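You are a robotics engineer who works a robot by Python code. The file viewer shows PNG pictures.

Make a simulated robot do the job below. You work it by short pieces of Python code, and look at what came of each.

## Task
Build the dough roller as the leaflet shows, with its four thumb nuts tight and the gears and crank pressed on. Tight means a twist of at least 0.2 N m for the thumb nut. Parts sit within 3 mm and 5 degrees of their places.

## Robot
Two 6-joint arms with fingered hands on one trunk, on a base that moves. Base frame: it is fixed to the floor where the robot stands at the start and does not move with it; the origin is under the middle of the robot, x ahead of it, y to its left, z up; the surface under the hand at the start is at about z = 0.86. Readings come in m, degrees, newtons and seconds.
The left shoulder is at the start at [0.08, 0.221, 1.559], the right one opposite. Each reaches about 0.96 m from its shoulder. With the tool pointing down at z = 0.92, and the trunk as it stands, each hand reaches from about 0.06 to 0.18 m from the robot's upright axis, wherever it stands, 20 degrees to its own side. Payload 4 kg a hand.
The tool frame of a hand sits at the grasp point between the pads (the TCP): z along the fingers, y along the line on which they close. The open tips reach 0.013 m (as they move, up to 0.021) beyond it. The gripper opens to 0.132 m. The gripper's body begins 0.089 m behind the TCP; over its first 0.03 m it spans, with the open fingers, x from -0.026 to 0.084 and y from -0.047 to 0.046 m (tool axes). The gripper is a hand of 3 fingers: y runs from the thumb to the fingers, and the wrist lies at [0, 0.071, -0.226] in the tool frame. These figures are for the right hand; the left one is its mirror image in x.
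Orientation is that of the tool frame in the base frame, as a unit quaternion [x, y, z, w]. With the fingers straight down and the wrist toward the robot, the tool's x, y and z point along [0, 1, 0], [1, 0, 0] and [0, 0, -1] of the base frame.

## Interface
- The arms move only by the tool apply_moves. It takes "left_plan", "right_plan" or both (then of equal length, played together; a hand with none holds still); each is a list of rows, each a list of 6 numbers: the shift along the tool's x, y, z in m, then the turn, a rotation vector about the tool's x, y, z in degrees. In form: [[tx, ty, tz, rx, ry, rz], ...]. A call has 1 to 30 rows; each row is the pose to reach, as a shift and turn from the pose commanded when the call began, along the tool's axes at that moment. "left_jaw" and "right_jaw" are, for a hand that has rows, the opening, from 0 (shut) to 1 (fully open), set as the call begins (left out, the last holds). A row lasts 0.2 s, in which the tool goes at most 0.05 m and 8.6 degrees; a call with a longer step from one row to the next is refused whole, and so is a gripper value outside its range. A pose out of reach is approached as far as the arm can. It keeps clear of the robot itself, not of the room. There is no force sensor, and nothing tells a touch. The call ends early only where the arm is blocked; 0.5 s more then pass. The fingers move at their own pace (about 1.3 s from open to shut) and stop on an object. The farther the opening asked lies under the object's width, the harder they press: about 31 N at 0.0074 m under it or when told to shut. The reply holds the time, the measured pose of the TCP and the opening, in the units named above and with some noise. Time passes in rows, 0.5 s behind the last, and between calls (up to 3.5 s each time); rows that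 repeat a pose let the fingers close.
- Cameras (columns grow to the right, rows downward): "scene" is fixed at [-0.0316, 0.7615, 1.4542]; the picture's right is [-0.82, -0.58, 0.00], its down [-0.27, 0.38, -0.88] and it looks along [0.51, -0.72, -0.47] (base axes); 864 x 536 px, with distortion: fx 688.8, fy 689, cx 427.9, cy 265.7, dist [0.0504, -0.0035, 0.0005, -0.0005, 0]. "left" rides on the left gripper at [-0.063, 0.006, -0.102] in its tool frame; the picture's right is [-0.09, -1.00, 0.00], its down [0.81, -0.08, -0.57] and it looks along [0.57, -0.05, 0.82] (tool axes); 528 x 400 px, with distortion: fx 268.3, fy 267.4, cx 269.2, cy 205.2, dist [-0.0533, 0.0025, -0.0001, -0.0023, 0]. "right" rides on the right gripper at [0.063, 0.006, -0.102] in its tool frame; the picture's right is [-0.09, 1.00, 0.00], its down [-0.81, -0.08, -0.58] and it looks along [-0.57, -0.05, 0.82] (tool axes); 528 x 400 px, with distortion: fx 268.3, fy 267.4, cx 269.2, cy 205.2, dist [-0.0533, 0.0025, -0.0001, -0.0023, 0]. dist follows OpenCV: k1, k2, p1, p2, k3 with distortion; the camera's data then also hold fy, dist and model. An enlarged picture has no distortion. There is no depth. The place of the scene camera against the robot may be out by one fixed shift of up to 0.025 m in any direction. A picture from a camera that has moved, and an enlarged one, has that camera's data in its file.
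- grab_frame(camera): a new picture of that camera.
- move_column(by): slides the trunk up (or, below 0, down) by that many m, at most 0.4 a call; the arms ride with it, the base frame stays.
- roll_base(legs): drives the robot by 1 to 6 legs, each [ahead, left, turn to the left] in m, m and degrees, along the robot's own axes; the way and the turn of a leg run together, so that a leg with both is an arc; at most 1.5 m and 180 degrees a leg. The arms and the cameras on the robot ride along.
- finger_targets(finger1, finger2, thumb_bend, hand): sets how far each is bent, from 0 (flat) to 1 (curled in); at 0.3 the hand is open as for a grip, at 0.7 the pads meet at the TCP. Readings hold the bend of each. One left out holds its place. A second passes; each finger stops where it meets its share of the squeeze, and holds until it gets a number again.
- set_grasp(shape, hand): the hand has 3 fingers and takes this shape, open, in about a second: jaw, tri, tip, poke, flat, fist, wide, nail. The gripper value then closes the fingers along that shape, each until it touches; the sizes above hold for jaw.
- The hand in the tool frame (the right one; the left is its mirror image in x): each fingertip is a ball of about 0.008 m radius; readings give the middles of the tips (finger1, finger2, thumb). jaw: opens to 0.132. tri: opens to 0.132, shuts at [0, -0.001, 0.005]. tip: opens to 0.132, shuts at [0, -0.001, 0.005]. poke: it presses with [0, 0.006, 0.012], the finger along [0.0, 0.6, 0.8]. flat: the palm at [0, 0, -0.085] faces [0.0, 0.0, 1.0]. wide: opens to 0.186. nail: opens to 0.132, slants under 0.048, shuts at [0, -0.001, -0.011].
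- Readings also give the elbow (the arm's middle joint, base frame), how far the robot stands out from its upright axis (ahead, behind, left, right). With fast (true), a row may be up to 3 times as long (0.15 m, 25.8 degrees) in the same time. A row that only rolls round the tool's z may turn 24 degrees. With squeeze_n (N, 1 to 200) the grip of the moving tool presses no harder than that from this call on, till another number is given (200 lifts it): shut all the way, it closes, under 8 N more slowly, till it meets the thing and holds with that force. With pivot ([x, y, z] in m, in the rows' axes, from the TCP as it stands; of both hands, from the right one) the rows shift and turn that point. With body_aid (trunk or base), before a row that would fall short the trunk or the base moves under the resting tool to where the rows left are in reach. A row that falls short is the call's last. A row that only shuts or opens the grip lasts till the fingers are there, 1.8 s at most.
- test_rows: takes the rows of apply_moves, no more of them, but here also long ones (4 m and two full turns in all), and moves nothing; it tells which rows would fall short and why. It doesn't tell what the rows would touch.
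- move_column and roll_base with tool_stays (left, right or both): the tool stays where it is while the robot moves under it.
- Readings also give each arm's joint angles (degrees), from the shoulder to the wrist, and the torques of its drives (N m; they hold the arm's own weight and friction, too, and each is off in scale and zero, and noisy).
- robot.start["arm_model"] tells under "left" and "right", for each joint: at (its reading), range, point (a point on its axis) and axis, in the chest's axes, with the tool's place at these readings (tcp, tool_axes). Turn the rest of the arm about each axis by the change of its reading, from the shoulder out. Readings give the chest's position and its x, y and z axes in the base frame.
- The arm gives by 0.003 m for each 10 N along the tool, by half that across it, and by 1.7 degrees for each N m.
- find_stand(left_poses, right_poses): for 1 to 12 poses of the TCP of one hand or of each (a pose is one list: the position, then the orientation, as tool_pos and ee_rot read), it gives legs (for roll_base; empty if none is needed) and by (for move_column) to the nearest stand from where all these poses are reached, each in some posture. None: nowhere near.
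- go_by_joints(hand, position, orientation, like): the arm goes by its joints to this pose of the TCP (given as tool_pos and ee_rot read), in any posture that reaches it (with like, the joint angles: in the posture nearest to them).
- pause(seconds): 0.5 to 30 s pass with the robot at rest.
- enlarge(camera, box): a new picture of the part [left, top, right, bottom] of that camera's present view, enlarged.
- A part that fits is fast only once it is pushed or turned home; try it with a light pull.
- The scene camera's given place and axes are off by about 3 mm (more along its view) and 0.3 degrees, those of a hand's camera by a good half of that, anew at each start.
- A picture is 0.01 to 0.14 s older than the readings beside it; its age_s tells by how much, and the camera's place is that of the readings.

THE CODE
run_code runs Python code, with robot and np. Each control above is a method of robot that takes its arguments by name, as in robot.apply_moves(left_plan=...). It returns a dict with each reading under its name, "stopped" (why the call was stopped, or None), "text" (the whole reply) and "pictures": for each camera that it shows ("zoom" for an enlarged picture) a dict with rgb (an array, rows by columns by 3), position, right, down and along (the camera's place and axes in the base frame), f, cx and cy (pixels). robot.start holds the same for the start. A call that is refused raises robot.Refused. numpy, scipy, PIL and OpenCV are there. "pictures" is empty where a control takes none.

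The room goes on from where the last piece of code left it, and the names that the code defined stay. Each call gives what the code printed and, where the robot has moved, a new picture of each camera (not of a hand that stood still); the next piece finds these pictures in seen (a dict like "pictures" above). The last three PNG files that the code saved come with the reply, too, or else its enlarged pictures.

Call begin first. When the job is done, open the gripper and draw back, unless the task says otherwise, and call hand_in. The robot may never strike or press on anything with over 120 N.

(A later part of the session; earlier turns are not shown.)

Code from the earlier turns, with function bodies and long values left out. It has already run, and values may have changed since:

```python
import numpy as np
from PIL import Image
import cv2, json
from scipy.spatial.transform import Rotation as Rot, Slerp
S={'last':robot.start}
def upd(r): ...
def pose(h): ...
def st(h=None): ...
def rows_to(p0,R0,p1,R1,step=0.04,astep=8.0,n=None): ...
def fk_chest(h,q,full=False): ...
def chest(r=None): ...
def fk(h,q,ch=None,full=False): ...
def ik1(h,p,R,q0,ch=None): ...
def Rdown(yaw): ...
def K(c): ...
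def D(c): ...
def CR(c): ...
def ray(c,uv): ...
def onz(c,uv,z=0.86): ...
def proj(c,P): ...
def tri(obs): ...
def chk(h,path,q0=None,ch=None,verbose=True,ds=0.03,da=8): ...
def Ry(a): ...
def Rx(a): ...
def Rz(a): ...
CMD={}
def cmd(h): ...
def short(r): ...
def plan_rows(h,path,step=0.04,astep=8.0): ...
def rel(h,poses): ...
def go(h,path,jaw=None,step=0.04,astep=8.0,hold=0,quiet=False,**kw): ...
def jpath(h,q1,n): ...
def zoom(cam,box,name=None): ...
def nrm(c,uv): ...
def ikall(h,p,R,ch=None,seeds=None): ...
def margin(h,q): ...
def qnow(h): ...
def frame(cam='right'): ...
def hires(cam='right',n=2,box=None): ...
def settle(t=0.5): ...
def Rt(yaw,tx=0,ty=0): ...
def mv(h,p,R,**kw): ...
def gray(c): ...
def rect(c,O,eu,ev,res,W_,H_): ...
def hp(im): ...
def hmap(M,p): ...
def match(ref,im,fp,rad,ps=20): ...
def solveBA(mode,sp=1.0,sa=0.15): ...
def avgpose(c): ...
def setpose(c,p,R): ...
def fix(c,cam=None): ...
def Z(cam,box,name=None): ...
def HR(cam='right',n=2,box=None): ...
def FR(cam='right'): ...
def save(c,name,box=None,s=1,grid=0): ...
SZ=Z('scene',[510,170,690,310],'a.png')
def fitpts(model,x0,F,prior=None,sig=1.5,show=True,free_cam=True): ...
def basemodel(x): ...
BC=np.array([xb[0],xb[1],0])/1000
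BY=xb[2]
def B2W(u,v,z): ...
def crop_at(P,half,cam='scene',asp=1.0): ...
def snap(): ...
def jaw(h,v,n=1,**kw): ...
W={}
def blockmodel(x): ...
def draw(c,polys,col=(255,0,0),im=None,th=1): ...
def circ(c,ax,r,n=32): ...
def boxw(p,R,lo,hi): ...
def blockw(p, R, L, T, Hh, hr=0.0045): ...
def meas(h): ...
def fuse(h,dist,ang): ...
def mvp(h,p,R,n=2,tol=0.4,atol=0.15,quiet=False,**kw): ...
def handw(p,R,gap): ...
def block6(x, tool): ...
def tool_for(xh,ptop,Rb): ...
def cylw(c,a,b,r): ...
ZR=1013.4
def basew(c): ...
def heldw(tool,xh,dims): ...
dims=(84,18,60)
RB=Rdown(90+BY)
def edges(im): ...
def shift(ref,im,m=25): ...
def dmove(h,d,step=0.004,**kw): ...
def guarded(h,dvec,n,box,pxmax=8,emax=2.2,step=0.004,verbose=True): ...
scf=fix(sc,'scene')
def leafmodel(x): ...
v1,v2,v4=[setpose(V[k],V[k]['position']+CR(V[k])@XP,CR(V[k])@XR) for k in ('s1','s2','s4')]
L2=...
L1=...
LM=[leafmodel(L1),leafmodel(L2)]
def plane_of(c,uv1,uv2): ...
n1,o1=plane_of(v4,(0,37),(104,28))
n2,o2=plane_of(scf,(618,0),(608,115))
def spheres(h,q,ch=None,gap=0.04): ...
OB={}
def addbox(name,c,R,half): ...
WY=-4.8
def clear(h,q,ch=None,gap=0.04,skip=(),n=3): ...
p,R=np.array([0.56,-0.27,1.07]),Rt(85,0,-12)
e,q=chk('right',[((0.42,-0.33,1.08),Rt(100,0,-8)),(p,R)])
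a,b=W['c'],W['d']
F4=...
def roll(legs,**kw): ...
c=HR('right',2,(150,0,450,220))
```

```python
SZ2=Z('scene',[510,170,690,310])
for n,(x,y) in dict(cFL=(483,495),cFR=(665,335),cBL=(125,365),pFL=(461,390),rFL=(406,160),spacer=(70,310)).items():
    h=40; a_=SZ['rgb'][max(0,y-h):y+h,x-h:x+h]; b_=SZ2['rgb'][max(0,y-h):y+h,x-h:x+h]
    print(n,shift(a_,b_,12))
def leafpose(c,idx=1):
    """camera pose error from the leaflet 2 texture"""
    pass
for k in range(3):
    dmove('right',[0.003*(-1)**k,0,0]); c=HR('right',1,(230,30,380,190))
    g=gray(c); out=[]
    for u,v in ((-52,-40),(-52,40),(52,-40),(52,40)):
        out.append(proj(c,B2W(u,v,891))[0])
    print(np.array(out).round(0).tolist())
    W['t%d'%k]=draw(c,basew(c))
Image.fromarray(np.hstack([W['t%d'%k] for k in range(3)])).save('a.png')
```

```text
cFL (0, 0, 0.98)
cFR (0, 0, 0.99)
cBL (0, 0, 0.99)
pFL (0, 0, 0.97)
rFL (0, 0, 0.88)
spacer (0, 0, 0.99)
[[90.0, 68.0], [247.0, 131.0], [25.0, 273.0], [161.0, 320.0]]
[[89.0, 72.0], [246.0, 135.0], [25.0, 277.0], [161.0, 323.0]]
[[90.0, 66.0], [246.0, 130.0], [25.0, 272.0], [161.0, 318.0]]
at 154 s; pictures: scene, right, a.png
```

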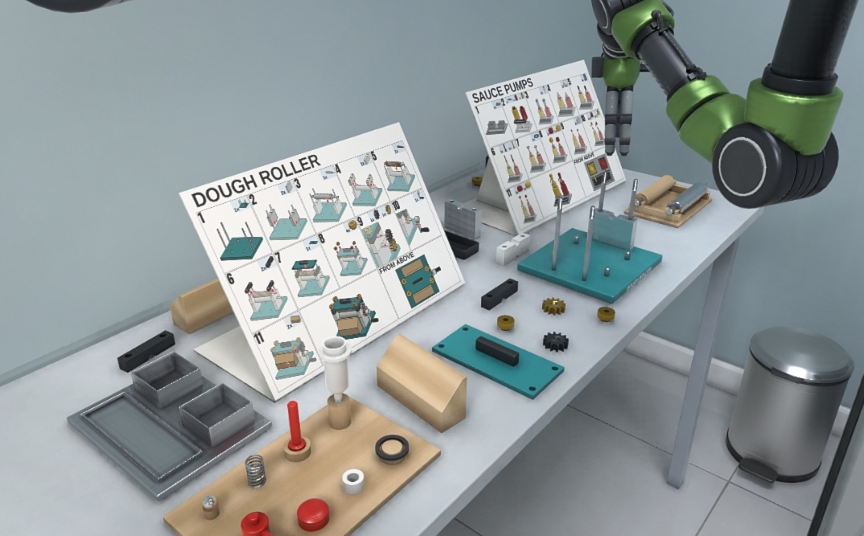

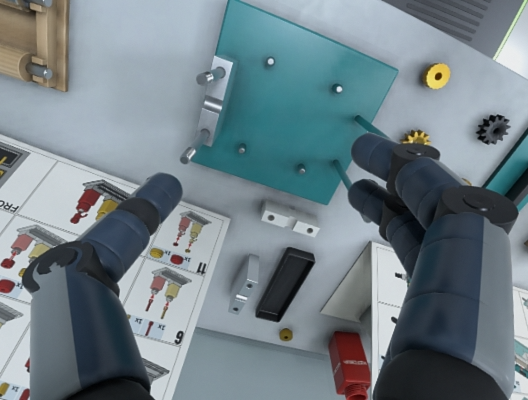

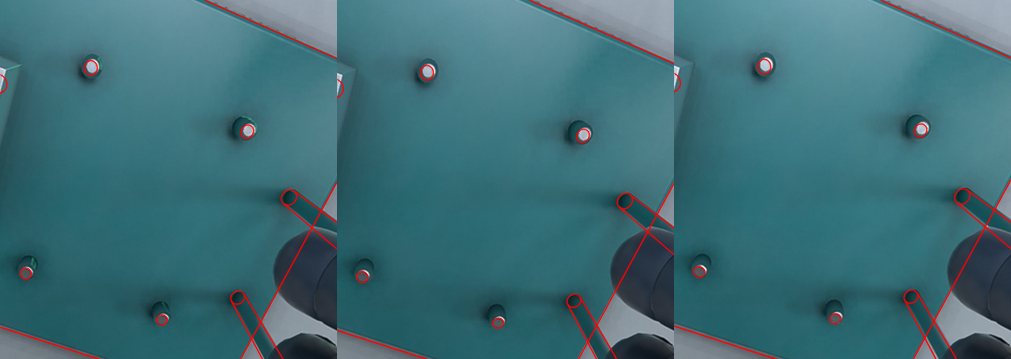

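```python
def chk2(h,path,gap=0.04,skip=('table',),q0=None,ch=None,ds=0.02):
    q=np.array(q0 if q0 is not None else qnow(h)); P,Q=fk(h,q,ch); p0,R0=P,Rot.from_matrix(Q); W_=0; CM=999
    for p1,R1 in path:
        p1=np.array(p1,float); rv=(R0.inv()*R1).as_rotvec(); n=int(max(1,np.ceil(np.linalg.norm(p1-p0)/ds),np.ceil(np.degrees(np.linalg.norm(rv))/6))); w=0; mg=999; cl=(999,)
        for i in range(1,n+1):
            q,e=ik1(h,p0+(p1-p0)*i/n,R0*Rot.from_rotvec(rv*i/n),q,ch); w=max(w,e); mg=min(mg,margin(h,q)); cl=min(cl,clear(h,q,ch,gap,skip)[0])
        print('  ',p1.round(3),'q',q.round(0),'err',round(w,1),'margin',round(mg),'clear',cl); p0,R0=p1,R1; W_=max(W_,w); CM=min(CM,cl[0])
    return W_,CM,q
G=(np.array([0.6469,-0.3063,0.9120]),Rdown(80.6))
path=[((0.5,-0.29,1.08),Rdown(100)),((0.60,-0.285,1.0),Rdown(85)),(G[0]+[0,0.0,0.04],G[1])]
chk2('right',path+[G],gap=0.036);
```

```text
[ 0.5  -0.29  1.08] q [  16.    9.    0.  106.  -35.  -94. -126.] err 0.0 margin 21 clear (135, 'leaf2', 'fing')
   [ 0.6   -0.285  1.   ] q [ 12.  25.   0.  69. -40. -89. -99.] err 0.0 margin 22 clear (38, 'leaf2', 'fing')
   [ 0.647 -0.306  0.952] q [ 13.  40.   0.  36. -41. -77. -84.] err 0.0 margin 28 clear (3, 'stand2', 'fing')
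   [ 0.647 -0.306  0.912] q [ 13.  49.   0.  12. -45. -65. -72.] err 4.8 margin 10 clear (3, 'stand2', 'fing')
at 154 s; pictures: none, as the robot has not moved
```

```python
def column(by,**kw):
    r=upd(robot.move_column(by=by,**kw)); CMD.clear(); print('column',r['stopped'],short(r),r['chest position'],r['trunk travel left (down, up)']); return r
mv('right',(0.5,-0.29,1.10),Rdown(100),jaw=0.28)
column(-0.04)
go('right',[((0.60,-0.285,1.0),Rdown(85))]); mvp('right',G[0]+[0,0.0,0.05],G[1])
c=Z('right',[60,60,400,317]); w=blockw(np.array([0.6469,-0.3063,0.919]),Rz(-9.4),0.084,0.018,0.06); Image.fromarray(draw(c,w)).save('a.png')
save(crop_at([0.62,-0.33,0.96],45),'b.png')
```

```text
right at [ 0.4996 -0.2938  1.0992] err mm [-0.4 -3.8 -0.8] deg [-0.2 -0.  -0.2] gap 0.0335 q [17.3, 10.0, 0.0, 108.5, -35.3, -96.1, -127.9]
column None [] [0.0032, 0.1215, 1.519] [-0.771, 0.069]
right at [ 0.6037 -0.2833  0.9992] err mm [ 3.7  1.7 -0.8] deg [ 0.   0.6 -0.2] gap 0.0371 q [12.3, 25.7, 0.0, 75.4, -39.8, -94.3, -102.8]
right est [ 0.6468 -0.3069  0.9624] off mm [-0.1 -0.6  0.4] last innov [-0.3 -1.5  1. ] gap 0.0371 q [13.6, 35.6, 0.0, 53.1, -40.1, -86.0, -92.3]
at 161 s; pictures: scene, right, left, a.png, b.png
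```

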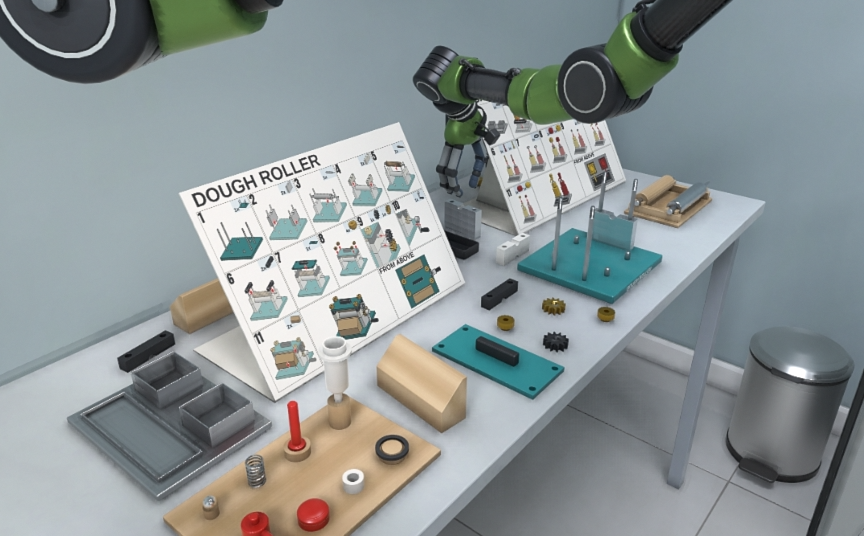

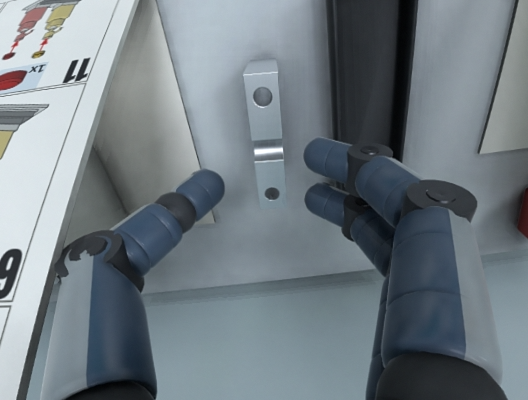

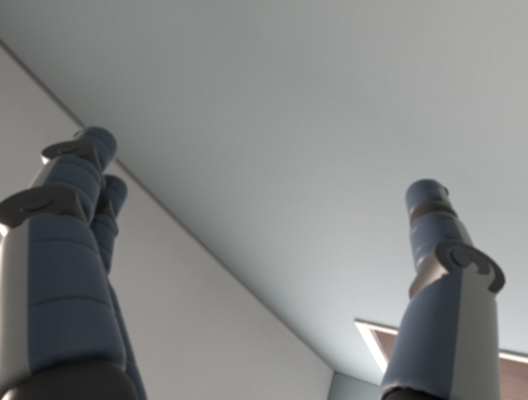

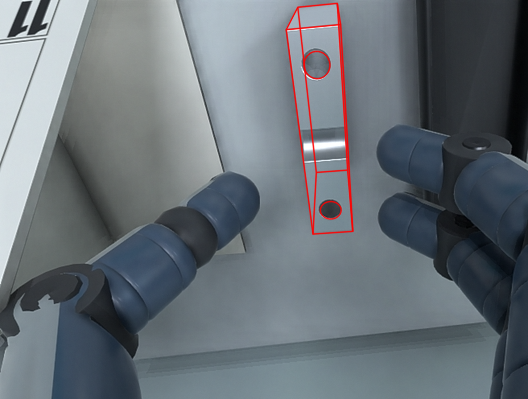

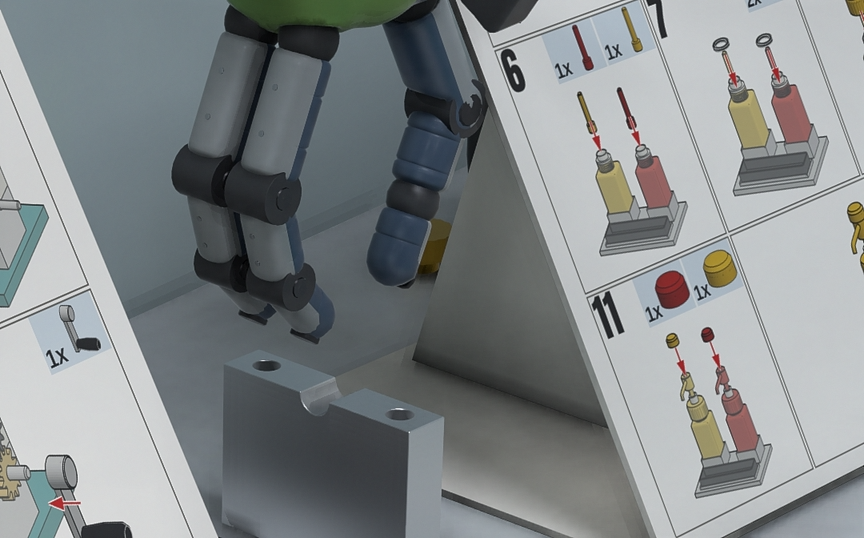

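```python
for i in (1,2):
    L=(L1,L2)[i-1]; addbox('stand%d'%i,np.array([L[0],L[1],930])/1000+Rz(L[2]).apply([0.15,0,0]),Rz(L[2])*Ry(-25),[0.003,0.13,0.09])
mvp('right',G[0],G[1],n=1,step=0.012)
print(jaw('right',0,squeeze_n=20)); settle(); print(S['last']['right_fingertips'])
p,R=cmd('right'); go('right',(p+[0,0.004,0.035],R),step=0.008)
path=[((0.62,-0.28,0.99),Rdown(82)),((0.53,-0.27,1.06),Rdown(85))]
e,cl,_=chk2('right',path,gap=0.018)
if e<1 and cl>5: go('right',path,step=0.02)
column(0.05)
T1=tool_for([0,0,-7,0,0,0],B2W(0,80,ZR+60+15),RB)
e,cl,_=chk2('right',[T1],gap=0.018)
if e<1:
    mvp('right',*T1,step=0.025)
    c2=HR('right',2,(170,0,370,300)); s1=crop_at(B2W(0,80,1040),37); save(c2,'a.png',(100,100,350,700)); save(s1,'b.png')
```

```text
right est [ 0.6472 -0.3072  0.9123] off mm [ 0.3 -0.9  0.3] last innov [ 0.6 -1.8  0.7] gap 0.0371 q [13.7, 38.6, 0.0, 39.4, -40.8, -77.7, -85.4]
0.0153
[[0.0118, 0.0156, 0.0055], [-0.0121, 0.0157, 0.005], [0.0001, -0.0133, 0.0035]]
right at [ 0.6474 -0.3052  0.9489] err mm [ 0.2 -2.   1.6] deg [ 0.1 -0.1  0. ] gap 0.015 q [13.4, 35.8, 0.0, 50.7, -39.9, -84.3, -90.7]
   [ 0.62 -0.28  0.99] q [ 11.  30.   0.  68. -40. -93. -97.] err 0.0 margin 22 clear (14, 'leaf2', 'fing')
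   [ 0.53 -0.27  1.06] q [  12.   17.    0.   99.  -41. -105. -112.] err 0.0 margin 10 clear (44, 'leaf2', 'fing')
right at [ 0.5318 -0.2722  1.0616] err mm [ 1.8 -2.2  1.6] deg [ 0.2 -0.  -0.3] gap 0.0141 q [12.9, 16.4, 0.0, 100.2, -41.1, -105.4, -112.9]
column None [] [0.0056, 0.1209, 1.5671] [-0.821, 0.019]
   [ 0.38  -0.235  1.081] q [  12.   -8.    0.  124.  -41. -105. -112.] err 0.0 margin 9 clear (152, 'leaf1', 'fing')
right est [ 0.3801 -0.2347  1.0814] off mm [ 0. -0. -0.] last innov [ 0.1 -0.  -0. ] gap 0.0141 q [12.4, -7.9, 0.0, 124.2, -41.1, -105.1, -112.6]
at 175 s; pictures: scene, right, left, a.png, b.png
```

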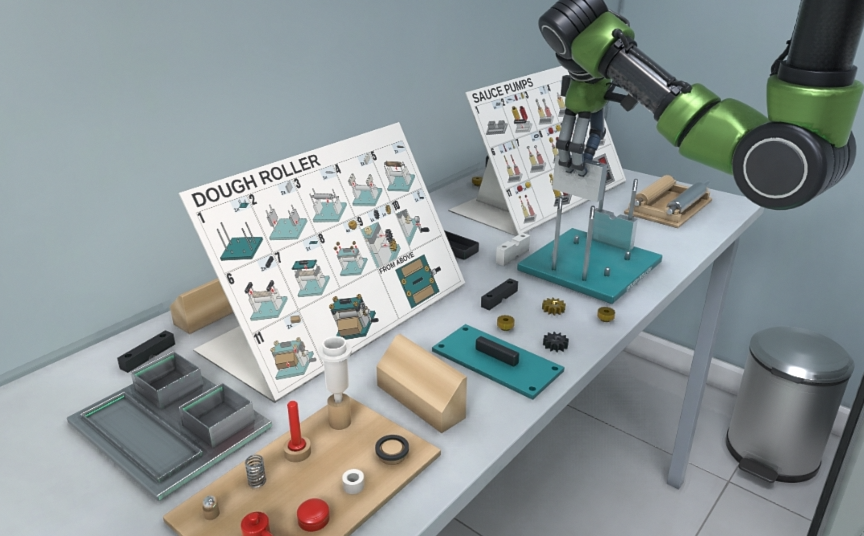

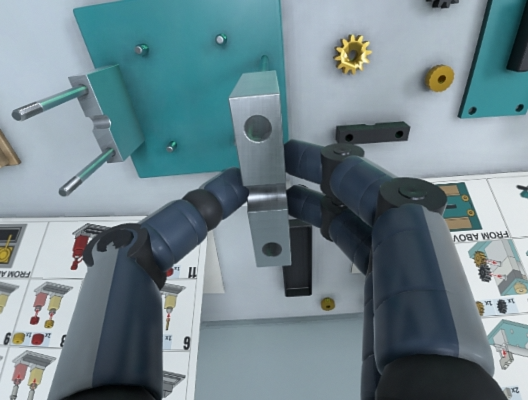

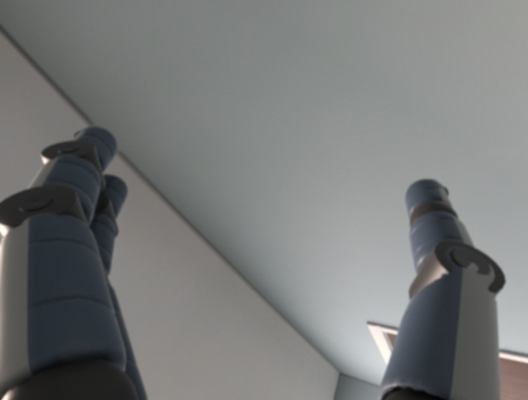

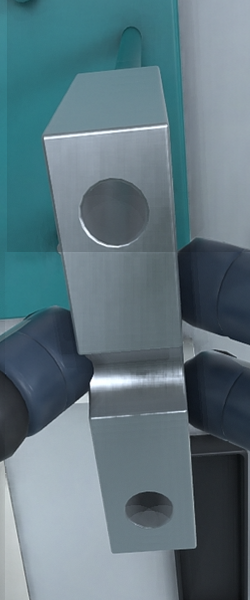

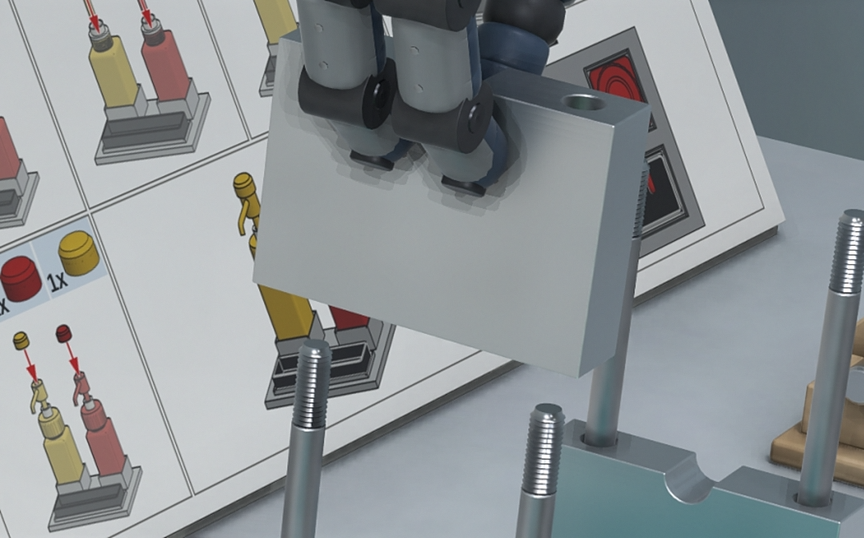

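```python
F3={'tFR':[(c2,(144,236)),(s1,(648,102))],'tFL':[(c2,(267,224)),(s1,(614,126))],'bFR':[(c2,(176,173)),(s1,(614,349))],'bFL':[(c2,(259,166)),(s1,(580,376))],
'tBR':[(c2,(212,653))],'tBL':[(c2,(296,648)),(s1,(280,40))],'hF':[(c2,(214,313)),(s1,(583,102))],'hB':[(c2,(249,610))],'bBL':[(s1,(253,281))]}
def inhand(Fx,c,x0,dimsd=(.3,.3,.3)):
    pr=np.array([9,9,9,9,9,9,*dimsd])
    xa=fitpts(lambda x:block6(x,c['tool']),x0,Fx,prior=pr)
    xb_=fitpts(lambda x:block6(x,c['tool']),x0,{k:[o for o in v if o[0] is c] for k,v in Fx.items()},prior=pr,free_cam=False)
    x=xb_.copy(); x[[2,3,4]]=(xa[[2,3,4]]+xb_[[2,3,4]])/2; x[0]=(xa[0]+xb_[0])/2
    return xb_ if abs(xa[2]-xb_[2])<0.7 else x
xh=inhand(F3,c2,[0,0,-7,0,0,0,83.4,17.5,59.4])
print([ (k,proj(s1,B2W(u,v,ZR))[0].round(1)) for k,u,v in (('BL',30,80),('FL',-30,80),('FR',-30,-80))])
BC=BC+[-0.0004,0,0]
T1=tool_for(xh,B2W(0,80,ZR+60+4),RB); mvp('right',*T1,n=3)
def check_hover(v,z,dims,half=30):
    c=HR('right',2,(130,0,370,240)); s=crop_at(B2W(0,v,z),half); tl=cmd('right')
    im=draw(c,basew(c),(0,255,0)); im=draw(c,heldw(c['tool'],xh,dims),im=im)
    im2=draw(s,basew(s),(0,255,0)); im2=draw(s,heldw(tl,xh,dims),im=im2)
    im=cv2.resize(im,None,fx=538/im.shape[0],fy=538/im.shape[0],interpolation=cv2.INTER_AREA)
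    Image.fromarray(np.hstack([im[:538],im2[:538,150:750]])).save('a.png'); print('meas-est',((c['tool'][0]-tl[0])*1000).round(1))
check_hover(80,1025,dims)
```

```text
fit [ 0.65  0.9  -6.56  0.46 -0.85 -0.02 83.12 17.33 58.95] 
 sd [0.42 0.42 0.49 0.23 0.14 0.16 0.21 0.17 0.21] rms px 1.12 cam shifts [[-0.0, -0.1, 0.1], [0.1, 0.5, -0.3]]
fit [ 0.42  0.99 -6.08  0.3  -1.04 -0.01 83.38 17.43 59.39] 
 sd [0.22 0.11 0.41 0.25 0.2  0.16 0.27 0.18 0.3 ] rms px 0.62 cam shifts [[0.0, 0.0, 0.0]]
[('BL', array([310. , 350.1])), ('FL', array([542.9, 415. ])), ('FR', array([851.9, 218.4]))]
right est [ 0.38   -0.2357  1.0714] off mm [0.1 0.  0.1] last innov [0.4 0.  0.2] gap 0.0141 q [12.6, -7.8, 0.0, 122.3, -41.1, -104.4, -112.2]
meas-est [0.3 0.  0.1]
at 177 s; pictures: scene, right, a.png
```

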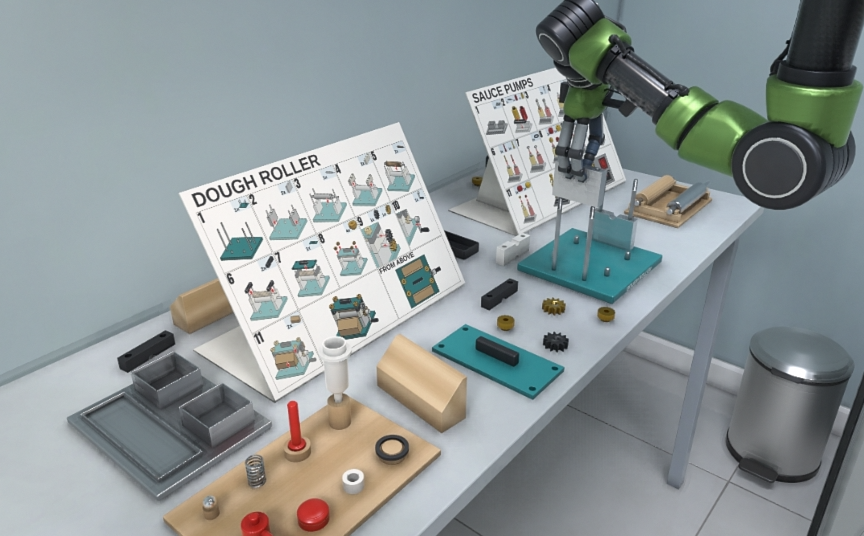

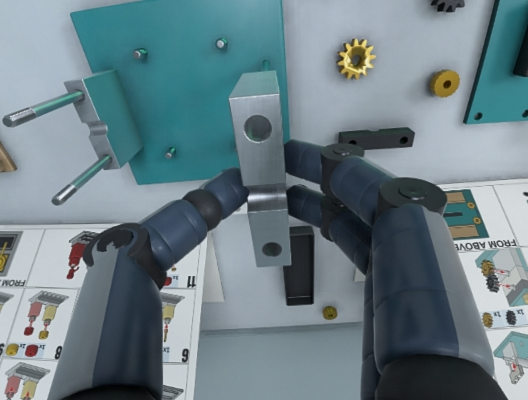

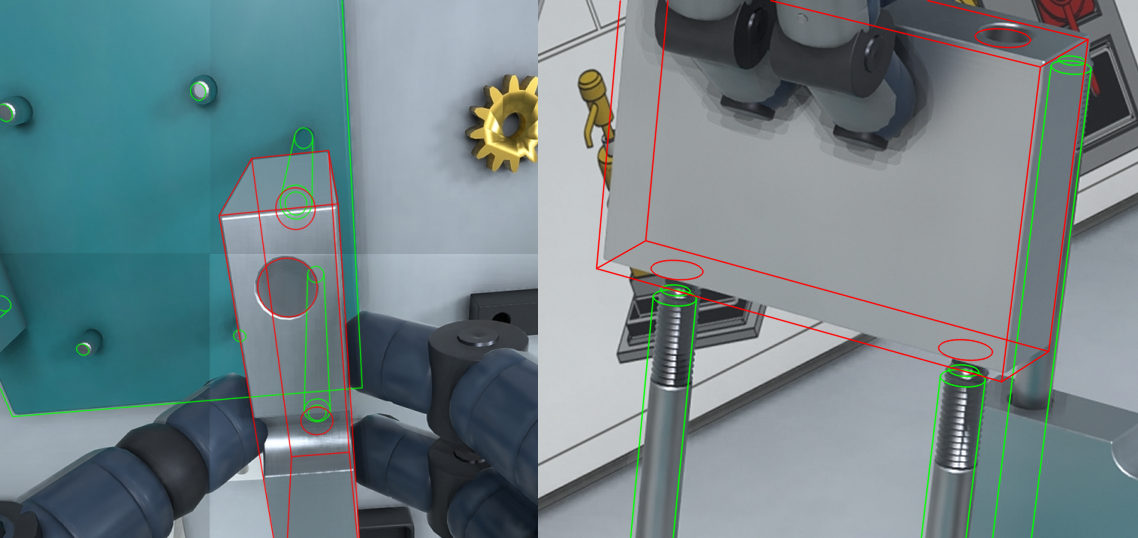

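```python
ok=guarded('right',[0,0,-0.003],5,[215,90,295,150],pxmax=24,emax=2.5)
if ok:
    jaw('right',0,squeeze_n=10)
    ok=guarded('right',[0,0,-0.012],10,[215,65,295,105],pxmax=99,emax=4,step=0.006)
print(cmd('right')[0]); save(crop_at(B2W(0,80,950),45),'a.png')
```

```text
at [ 0.3797 -0.2364  1.0699] err [-0.3 -0.7  1.6] slip px (0, 0, 0.96) tq [6.42, 7.66]
  at [ 0.3802 -0.2373  1.068 ] err [ 0.2 -1.6  2.6] slip px (-2, 4, 0.92) tq [4.11, 6.23]
  guard stop
[ 0.38   -0.2357  1.0654]
at 178 s; pictures: scene, right, a.png
```

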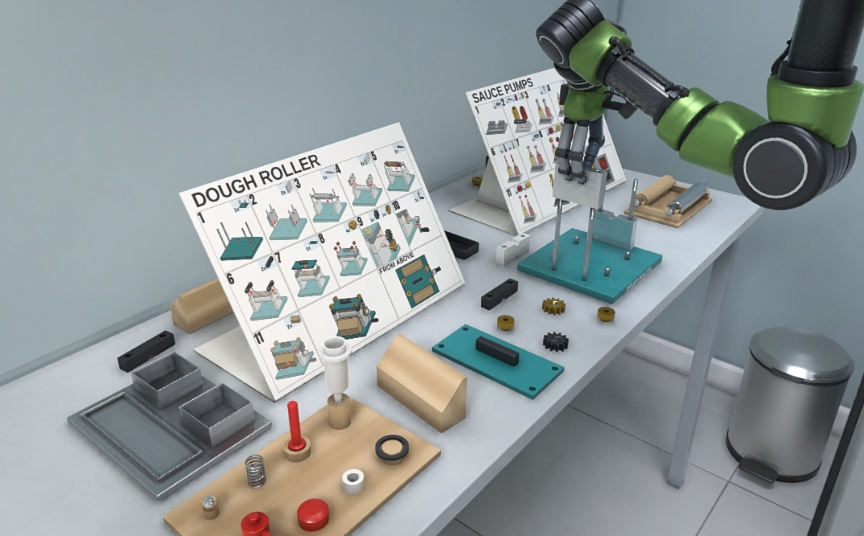

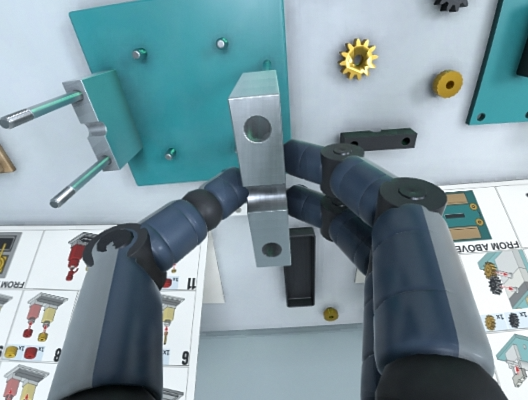

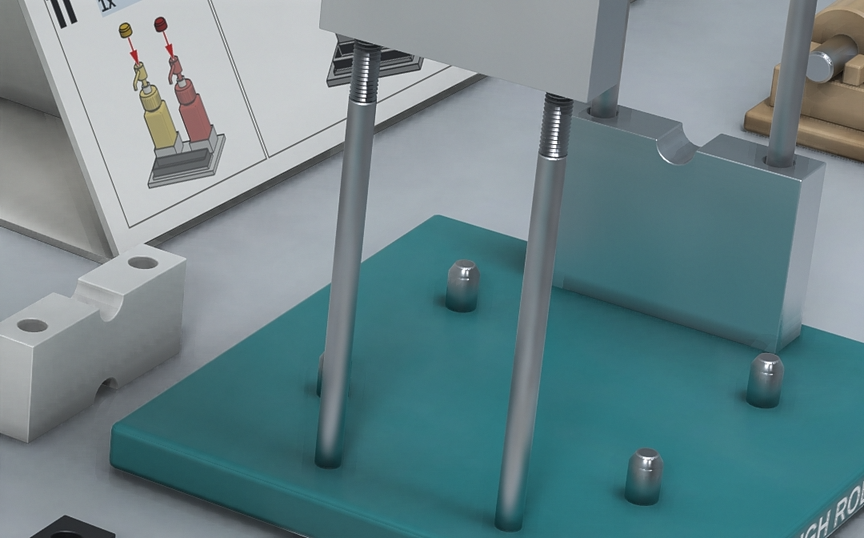

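```python
dmove('right',[0,0,0.004]); print((meas('right')[0]-cmd('right')[0])*1000)
c=HR('right',2,(0,20,310,220)); print(c['rgb'].shape); save(c,'a.png')
```

```text
[-1.3061 -1.9845  2.4317]
(603, 935, 3)
at 179 s; pictures: scene, a.png
```

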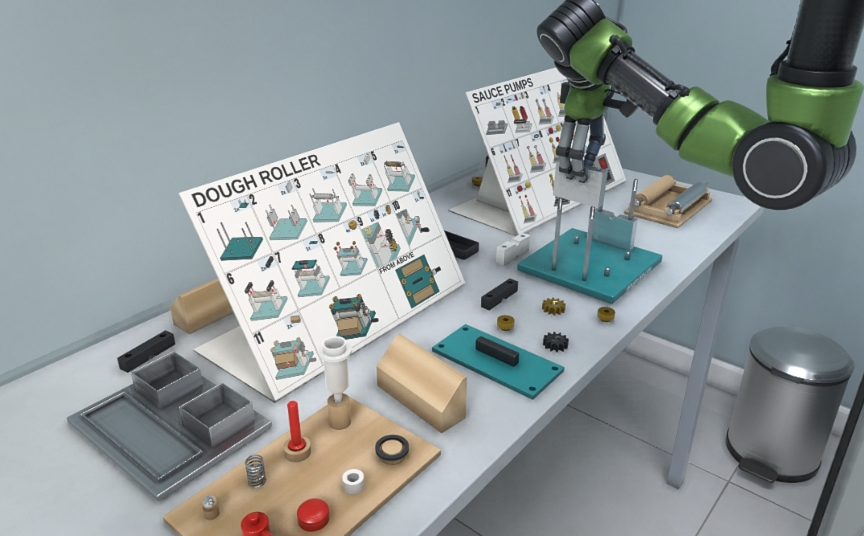

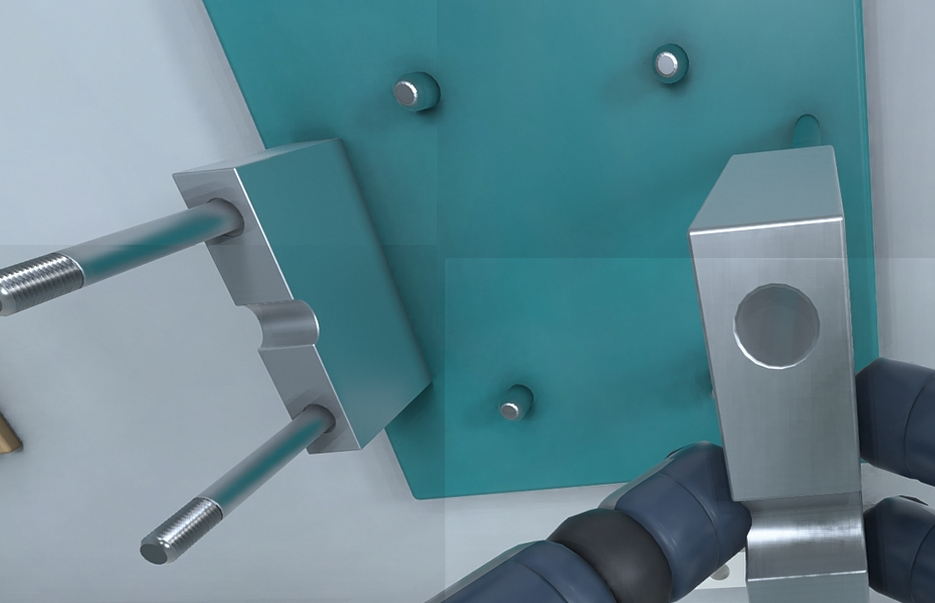

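```python
def subshift(ref,im,m=40):
    s=cv2.matchTemplate(edges(im),edges(ref)[m:-m,m:-m],cv2.TM_CCOEFF_NORMED); _,v,_,(u,w)=cv2.minMaxLoc(s)
    du=dw=0
    if 0<u<2*m and 0<w<2*m:
        du=(s[w,u-1]-s[w,u+1])/(2*(s[w,u-1]+s[w,u+1]-2*v)); dw=(s[w-1,u]-s[w+1,u])/(2*(s[w-1,u]+s[w+1,u]-2*v))
    return np.array([u-m+du,w-m+dw]),v
dmove('right',[0,0,0.004])
pp=cmd('right')[0]+[0,0,0.03]
def two():
    s=crop_at(pp,40); h=Z('right',[300,220,440,326]) ; h=Z('right',[120,20,240,111]); return s,h
s0,h0=two(); m0=meas('right')[0]; c0=cmd('right')[0]
Pp=B2W(-52,0,891)
Js=np.array([(proj(s0,pp+d)[0]-proj(s0,pp)[0]) for d in np.eye(3)*0.001]).T
Jh=np.array([(proj(h0,Pp-d)[0]-proj(h0,Pp)[0]) for d in np.eye(3)*0.001]).T
for d in [(0,0,0),(0,0,2),(0,0,2),(0,0,-2),(0,0,-2),(0,1,0),(0,1,0),(0,-1,0),(0,-1,0),(1,0,0),(1,0,0),(-1,0,0),(-1,0,0),(0,0,0)]:
    dmove('right',np.array(d)/1000); s_,h_=two()
    a_,v=subshift(s0['rgb'][130:400,330:560],s_['rgb'][130:400,330:560],25); b_,v2=subshift(h0['rgb'],h_['rgb'],25)
    x=np.linalg.lstsq(np.r_[Js,Jh],np.r_[a_,b_],rcond=None)[0]
    print(d,'cmd',((cmd('right')[0]-c0)*1000).round(1),'vis',x.round(2),'read',((meas('right')[0]-m0)*1000).round(1),round(v,2),round(v2,2),S['last']['chest position'])
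```

```text
(0, 0, 0) cmd [0. 0. 0.] vis [0.02 0.06 0.2 ] read [0.  0.1 0.2] 0.99 0.98 [0.0046, 0.1214, 1.5678]
(0, 0, 2) cmd [0. 0. 2.] vis [0.06 0.04 0.21] read [0.1 0.1 0.2] 0.98 0.97 [0.0046, 0.1214, 1.5678]
(0, 0, 2) cmd [0. 0. 4.] vis [-0.08  0.5   3.19] read [-0.2  0.4  2.9] 0.92 0.87 [0.0046, 0.1214, 1.5678]
(0, 0, -2) cmd [0. 0. 2.] vis [-0.17  0.34  1.68] read [0.1 0.9 0. ] 0.93 0.93 [0.0046, 0.1214, 1.5678]
(0, 0, -2) cmd [0. 0. 0.] vis [ 0.01  0.12 -0.65] read [-0.1  0.5 -1.5] 0.95 0.95 [0.0045, 0.1214, 1.5678]
(0, 1, 0) cmd [0. 1. 0.] vis [ 1.02  0.52 -0.92] read [ 0.7  1.  -1.6] 0.92 0.83 [0.0045, 0.1214, 1.5678]
(0, 1, 0) cmd [0. 2. 0.] vis [ 1.27  0.61 -0.93] read [ 0.7  1.2 -1.6] 0.91 0.81 [0.0046, 0.1214, 1.5678]
(0, -1, 0) cmd [0. 1. 0.] vis [ 1.02  0.07 -0.97] read [ 1.7 -0.1 -1.4] 0.93 0.83 [0.0046, 0.1214, 1.5678]
(0, -1, 0) cmd [0. 0. 0.] vis [ 1.06 -0.11 -0.97] read [ 1.7 -0.2 -1.3] 0.93 0.84 [0.0046, 0.1214, 1.5678]
(1, 0, 0) cmd [1. 0. 0.] vis [ 1.74 -0.19 -0.16] read [ 2.  -0.1 -0.8] 0.91 0.8 [0.0046, 0.1214, 1.5678]
(1, 0, 0) cmd [2. 0. 0.] vis [ 2.88  0.17 -0.16] read [ 3.3  0.7 -0.6] 0.89 0.76 [0.0045, 0.1214, 1.5678]
(-1, 0, 0) cmd [1. 0. 0.] vis [ 1.92 -0.71 -1.03] read [ 2.5  0.1 -2.4] 0.92 0.76 [0.0046, 0.1214, 1.5678]
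(-1, 0, 0) cmd [0. 0. 0.] vis [ 0.78 -0.51 -0.29] read [ 1.5 -0.3 -0.7] 0.95 0.9 [0.0047, 0.1214, 1.5678]
(0, 0, 0) cmd [0. 0. 0.] vis [ 0.51 -0.64 -0.22] read [ 1.4 -0.4 -0.6] 0.98 0.91 [0.0045, 0.1214, 1.5678]
at 185 s; pictures: scene, right, 545_zoom.png, 546_zoom.png, 547_zoom.png
```

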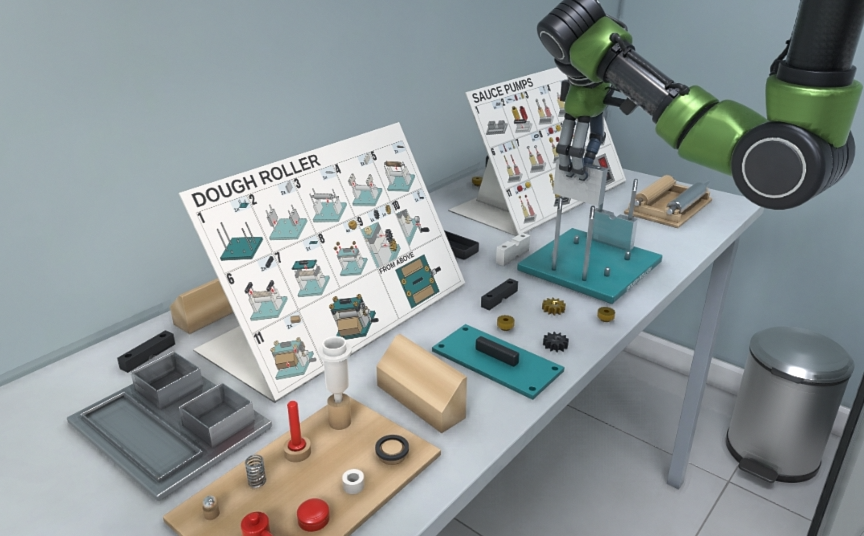

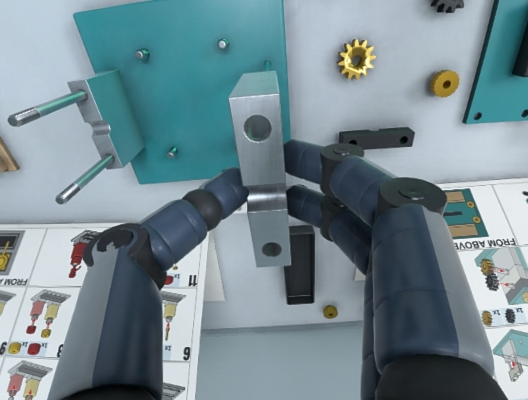

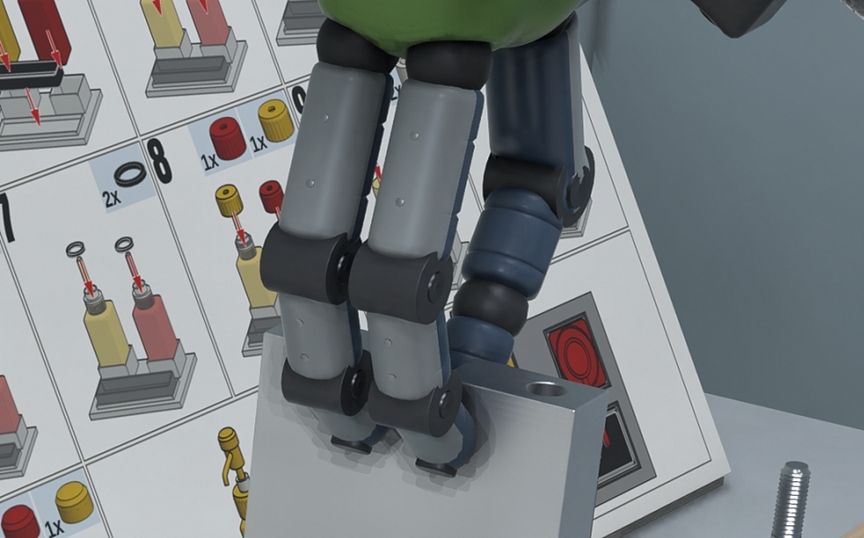

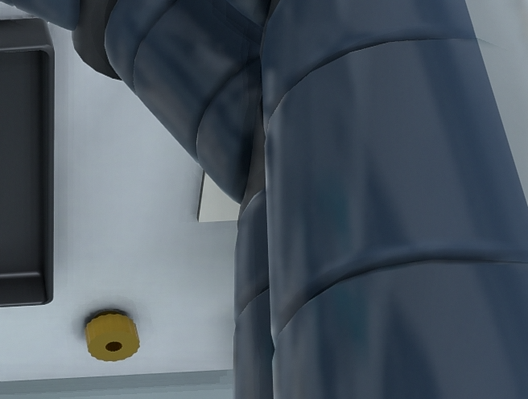

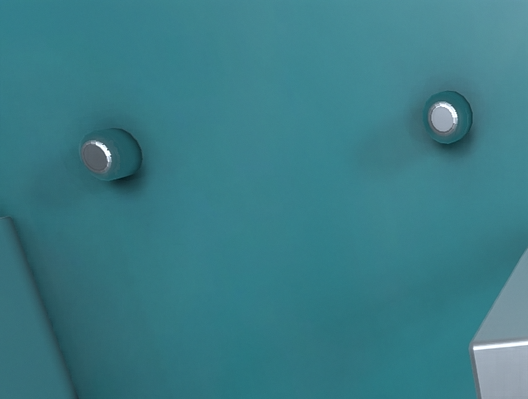

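```python
def blank():
    Image.fromarray(np.zeros((8,8,3),np.uint8)).save('z.png')
def relmove(h,d,dR=None,step=0.004,astep=4,hold=0,**kw):
    p,R=meas(h); CMD[h]=(p,R); R1=(dR*R) if dR is not None else R
    ok=go(h,(p+np.array(d,float),R1),step=step,astep=astep,quiet=True,hold=hold,**kw)
    CMD[h]=meas(h); return ok
def servo(h,p,R,tol=0.6,atol=0.25,n=6,step=0.03,astep=7,quiet=False,**kw):
    p=np.array(p,float)
    for i in range(n+1):
        pm,Rm=meas(h); e=p-pm; dR=R*Rm.inv(); a=np.degrees(dR.magnitude())
        if (np.linalg.norm(e)<tol/1000 and a<atol and not (i==0 and 'jaw' in kw)) or i==n: break
        g=1 if np.linalg.norm(e)>0.002 else 0.8
        if not relmove(h,e*g,Rot.from_rotvec(dR.as_rotvec()*(1 if a>0.5 else 0.7)),step=step,astep=astep,hold=1 if np.linalg.norm(e)>0.01 else 0,**kw): return False
        kw.pop('jaw',None)
    CMD[h]=(pm,Rm)
    if not quiet: print(h,'at',pm,'off',((pm-p)*1000).round(1),round(a,2),'n',i,'gap',S['last'][h+'_finger_gap'],'q',S['last'][h+'_joint angles'])
    return True
def insert(h,p_end,R,u,ds,box=None,pxmax=20,lagmax=3.0,g=0.6,step=0.004,verbose=True,nmax=40):
    """advance along unit u to p_end on the line through p_end, correcting sideways"""
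    u=np.array(u,float); p_end=np.array(p_end,float); p0,_=meas(h); tot=0; ref=zoom(h,box)['rgb'] if box else None; log=[]
    for i in range(nmax):
        pm,Rm=meas(h); rem=(p_end-pm)@u
        if rem<0.0005: break
        e=(p_end-pm)-u*rem; d=min(ds,rem+0.0003); tot+=d
        if not relmove(h,u*d+g*e,Rot.from_rotvec((R*Rm.inv()).as_rotvec()*0.4),step=step): return False
        pm,Rm=CMD[h]; rem=(p_end-pm)@u; lag=(tot-(pm-p0)@u)*1000; sh=shift(ref,zoom(h,box)['rgb']) if box else (0,0)
        if verbose: print('  rem %.1f lat %s lag %.1f slip %s'%(rem*1000,(((pm-p_end)+u*rem)*1000).round(1),lag,sh),S['last'][h+'_joint torques'][1:4:2])
        if np.hypot(*sh[:2])>pxmax or lag>lagmax: print('  guard stop'); return False
    return True
DN=np.array([0,0,-1.])
xh_=xh; T1=tool_for(xh,B2W(0,80.3,ZR+60+14),RB); servo('right',*T1)
T2=tool_for(xh,B2W(0,80.3,ZR+60-12),RB)
ok=insert('right',*T2,DN,0.003,[215,90,295,150],pxmax=24,lagmax=4.5)
save(crop_at(B2W(0,80,1020),30),'a.png',(150,0,750,538))
```

```text
right at [ 0.3801 -0.2354  1.0814] off [ 0.2 -0.   0.1] 0.23 n 2 gap 0.0141 q [12.4, -7.5, 0.0, 123.6, -41.5, -105.7, -113.3]
  rem 23.8 lat [-1.2  0.1  0. ] lag 0.7 slip (0, 0, 0.98) [5.6, 7.46]
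  rem 21.6 lat [-0.8  0.8  0. ] lag 1.5 slip (0, 0, 0.98) [4.87, 7.77]
  rem 18.0 lat [-0.2 -0.   0. ] lag 0.9 slip (0, 0, 0.96) [5.27, 7.33]
  rem 15.7 lat [-0.2 -0.3  0. ] lag 1.6 slip (0, 0, 0.95) [5.1, 6.73]
  rem 12.1 lat [-0.1 -0.1  0. ] lag 1.0 slip (-2, 2, 0.85) [5.32, 7.24]
  rem 9.0 lat [-0.2  0.3  0. ] lag 0.9 slip (-1, 3, 0.95) [5.47, 7.37]
  rem 7.2 lat [ 0.8 -0.5  0. ] lag 2.1 slip (-1, 1, 0.91) [6.9, 7.75]
  rem 3.7 lat [-0.7  0.5  0. ] lag 1.6 slip (-1, 1, 0.94) [5.49, 8.11]
  rem 0.8 lat [-0.6  0.5  0. ] lag 1.8 slip (0, 1, 0.79) [4.71, 7.31]
  rem 1.0 lat [ 0.  -0.2  0. ] lag 3.0 slip (-1, 0, 0.9) [5.84, 7.34]
  rem -1.1 lat [0.8 1.1 0. ] lag 2.2 slip (2, 0, 0.78) [4.46, 7.46]
at 193 s; pictures: scene, right, a.png
```

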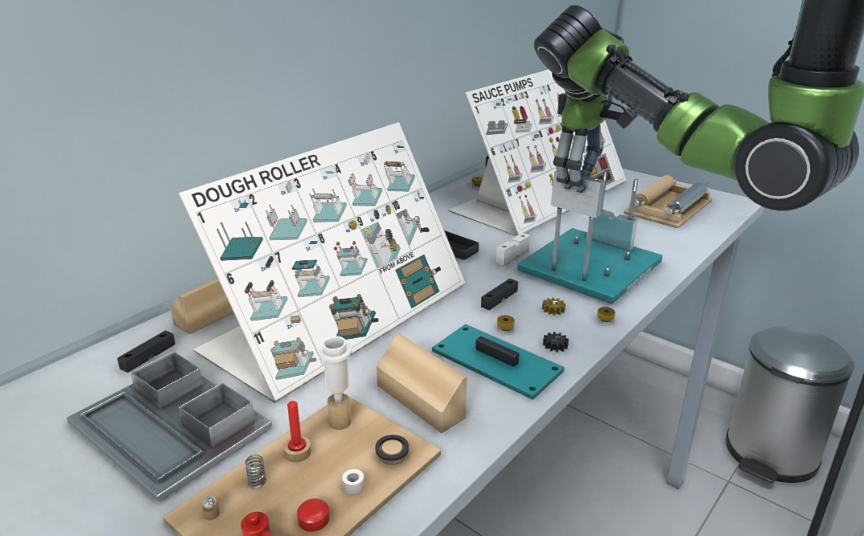

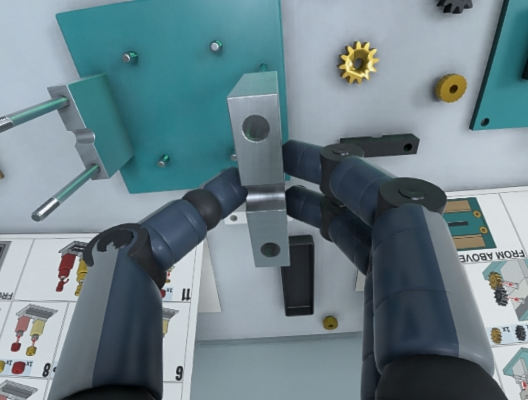

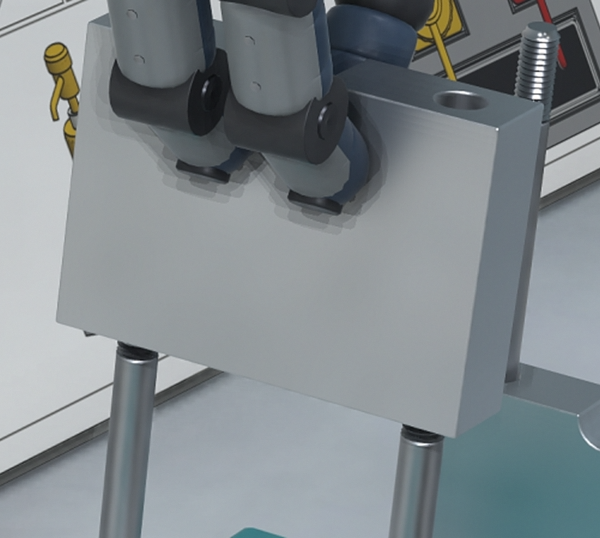

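```python
jaw('right',0,squeeze_n=10)
T3=tool_for(xh,B2W(0,80.3,875.5+60),RB)
ok=insert('right',*T3,DN,0.012,None,lagmax=5,step=0.006)
save(crop_at(B2W(0,80,915),35),'a.png',(100,0,800,538))
```

```text
rem 111.5 lat [ 0.3 -0.7  0. ] lag -1.2 slip (0, 0) [5.14, 8.65]
  rem 99.0 lat [ 0.  -0.6  0. ] lag -1.7 slip (0, 0) [5.25, 7.38]
  rem 88.1 lat [-0.1  0.2  0. ] lag -0.6 slip (0, 0) [4.73, 7.6]
  rem 76.2 lat [ 0.3 -0.5  0. ] lag -0.5 slip (0, 0) [4.41, 7.61]
  rem 64.5 lat [-0.6  0.4  0. ] lag -0.2 slip (0, 0) [5.16, 7.5]
  rem 51.1 lat [ 0.8 -0.3  0. ] lag -1.7 slip (0, 0) [6.97, 8.49]
  rem 39.0 lat [0.9 0.5 0. ] lag -1.7 slip (0, 0) [6.77, 7.8]
  rem 26.3 lat [ 0.7 -1.   0. ] lag -2.4 slip (0, 0) [3.99, 7.7]
  rem 13.8 lat [1.7 0.6 0. ] lag -2.9 slip (0, 0) [3.87, 7.7]
  rem 2.4 lat [-0.7  0.7  0. ] lag -2.3 slip (0, 0) [3.7, 7.1]
  rem 1.2 lat [-0.5 -0.7  0. ] lag -0.8 slip (0, 0) [3.96, 6.02]
  rem 1.1 lat [-0.5  0.1  0. ] lag 0.6 slip (0, 0) [4.53, 5.88]
  rem 0.9 lat [ 0.1 -0.4  0. ] lag 1.8 slip (0, 0) [4.02, 4.76]
  rem 0.5 lat [ 0.1 -0.4  0. ] lag 2.5 slip (0, 0) [1.69, 4.22]
at 208 s; pictures: scene, right, a.png
```

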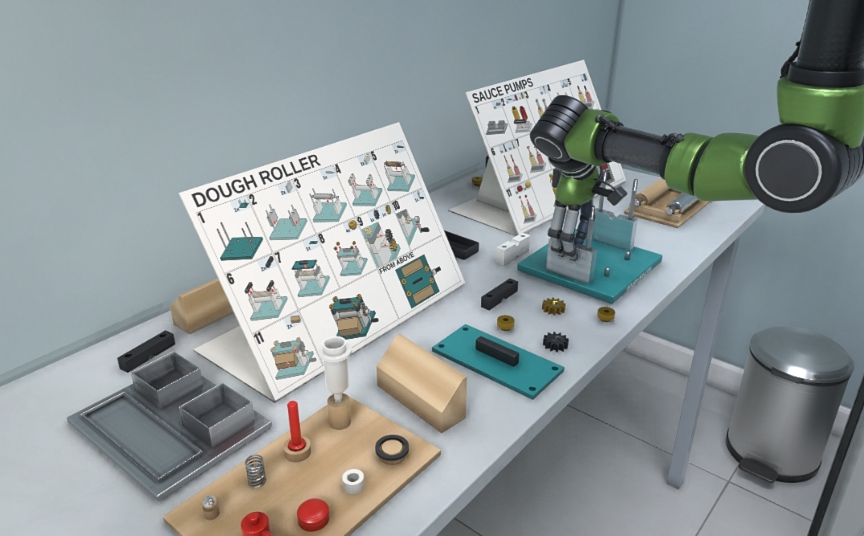

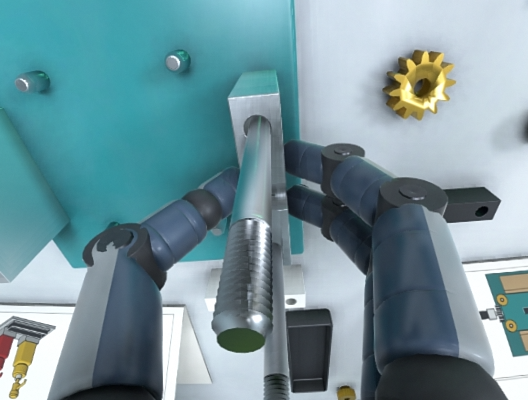

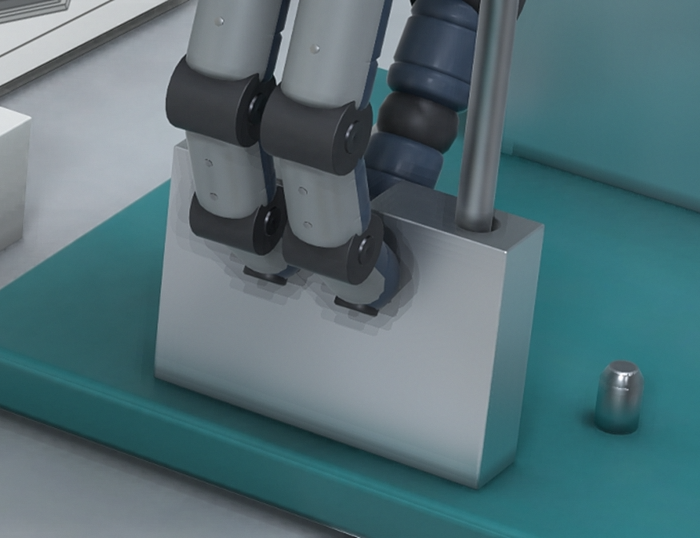

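```python
relmove('right',[0,0,0.002]); jaw('right',0.3,squeeze_n=25); settle()
p,R=meas('right'); relmove('right',[0,0,1.07-p[2]],step=0.02)
ZB=876.0
addbox('asm',B2W(0,0,945),Rz(BY),[0.045,0.092,0.07])
def jplan(h,p,R,q7=None,gap=0.06,via=(),skip=('table',)):
    q0=qnow(h); sols=ikall(h,p,R,seeds=[[q0[0],0,0,100,s,-70,a] for a in ((-150,-60,60,150) if q7 is None else (q7,)) for s in (-25,25)])
    if not sols: print('no ik'); return None
    q1=min(sols,key=lambda q:np.abs(q-q0).sum() if q7 is None else abs(q[6]-q7)); qs=[q0]+[np.array(v,float) for v in via]+[q1]; Q=[]
    for a,b in zip(qs[:-1],qs[1:]):
        n=int(np.ceil(np.abs(b-a).max()/6))+1; Q+=[a+(b-a)*i/n for i in range(1,n+1)]
    cl=min(clear(h,q,None,gap,skip)[0] for q in Q); off0=meas(h)[0]-fk(h,q0)[0]
    P=[(fk(h,q)[0]+off0,Rot.from_matrix(fk(h,q)[1])) for q in Q]; A=np.array([x[0] for x in P])
    print('q1',q1.round(0),'margin',round(margin(h,q1)),'clear',cl,'range',A.min(0).round(2),A.max(0).round(2),len(P))
    return P,cl[0]
def jgo(h,p,R,mincl=25,**kw):
    o=jplan(h,p,R,**kw)
    if o is None or o[1]<mincl: print('not moved'); return False
    CMD[h]=meas(h); ok=go(h,o[0],quiet=True,astep=8.4,step=0.045); CMD[h]=meas(h); return ok
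o=jplan('right',(0.33,-0.66,1.08),Rdown(180),q7=110,via=[[35,10,0,120,-20,-85,-60],[50,15,0,115,10,-85,60]])
blank()
```

```text
q1 [ 72.  35.   0.  65.  38. -87. 110.] margin 28 clear (51, 'asm', 'tip') range [ 0.33 -0.66  1.08] [ 0.56 -0.25  1.31] 41
at 212 s; pictures: scene, right, z.png
```

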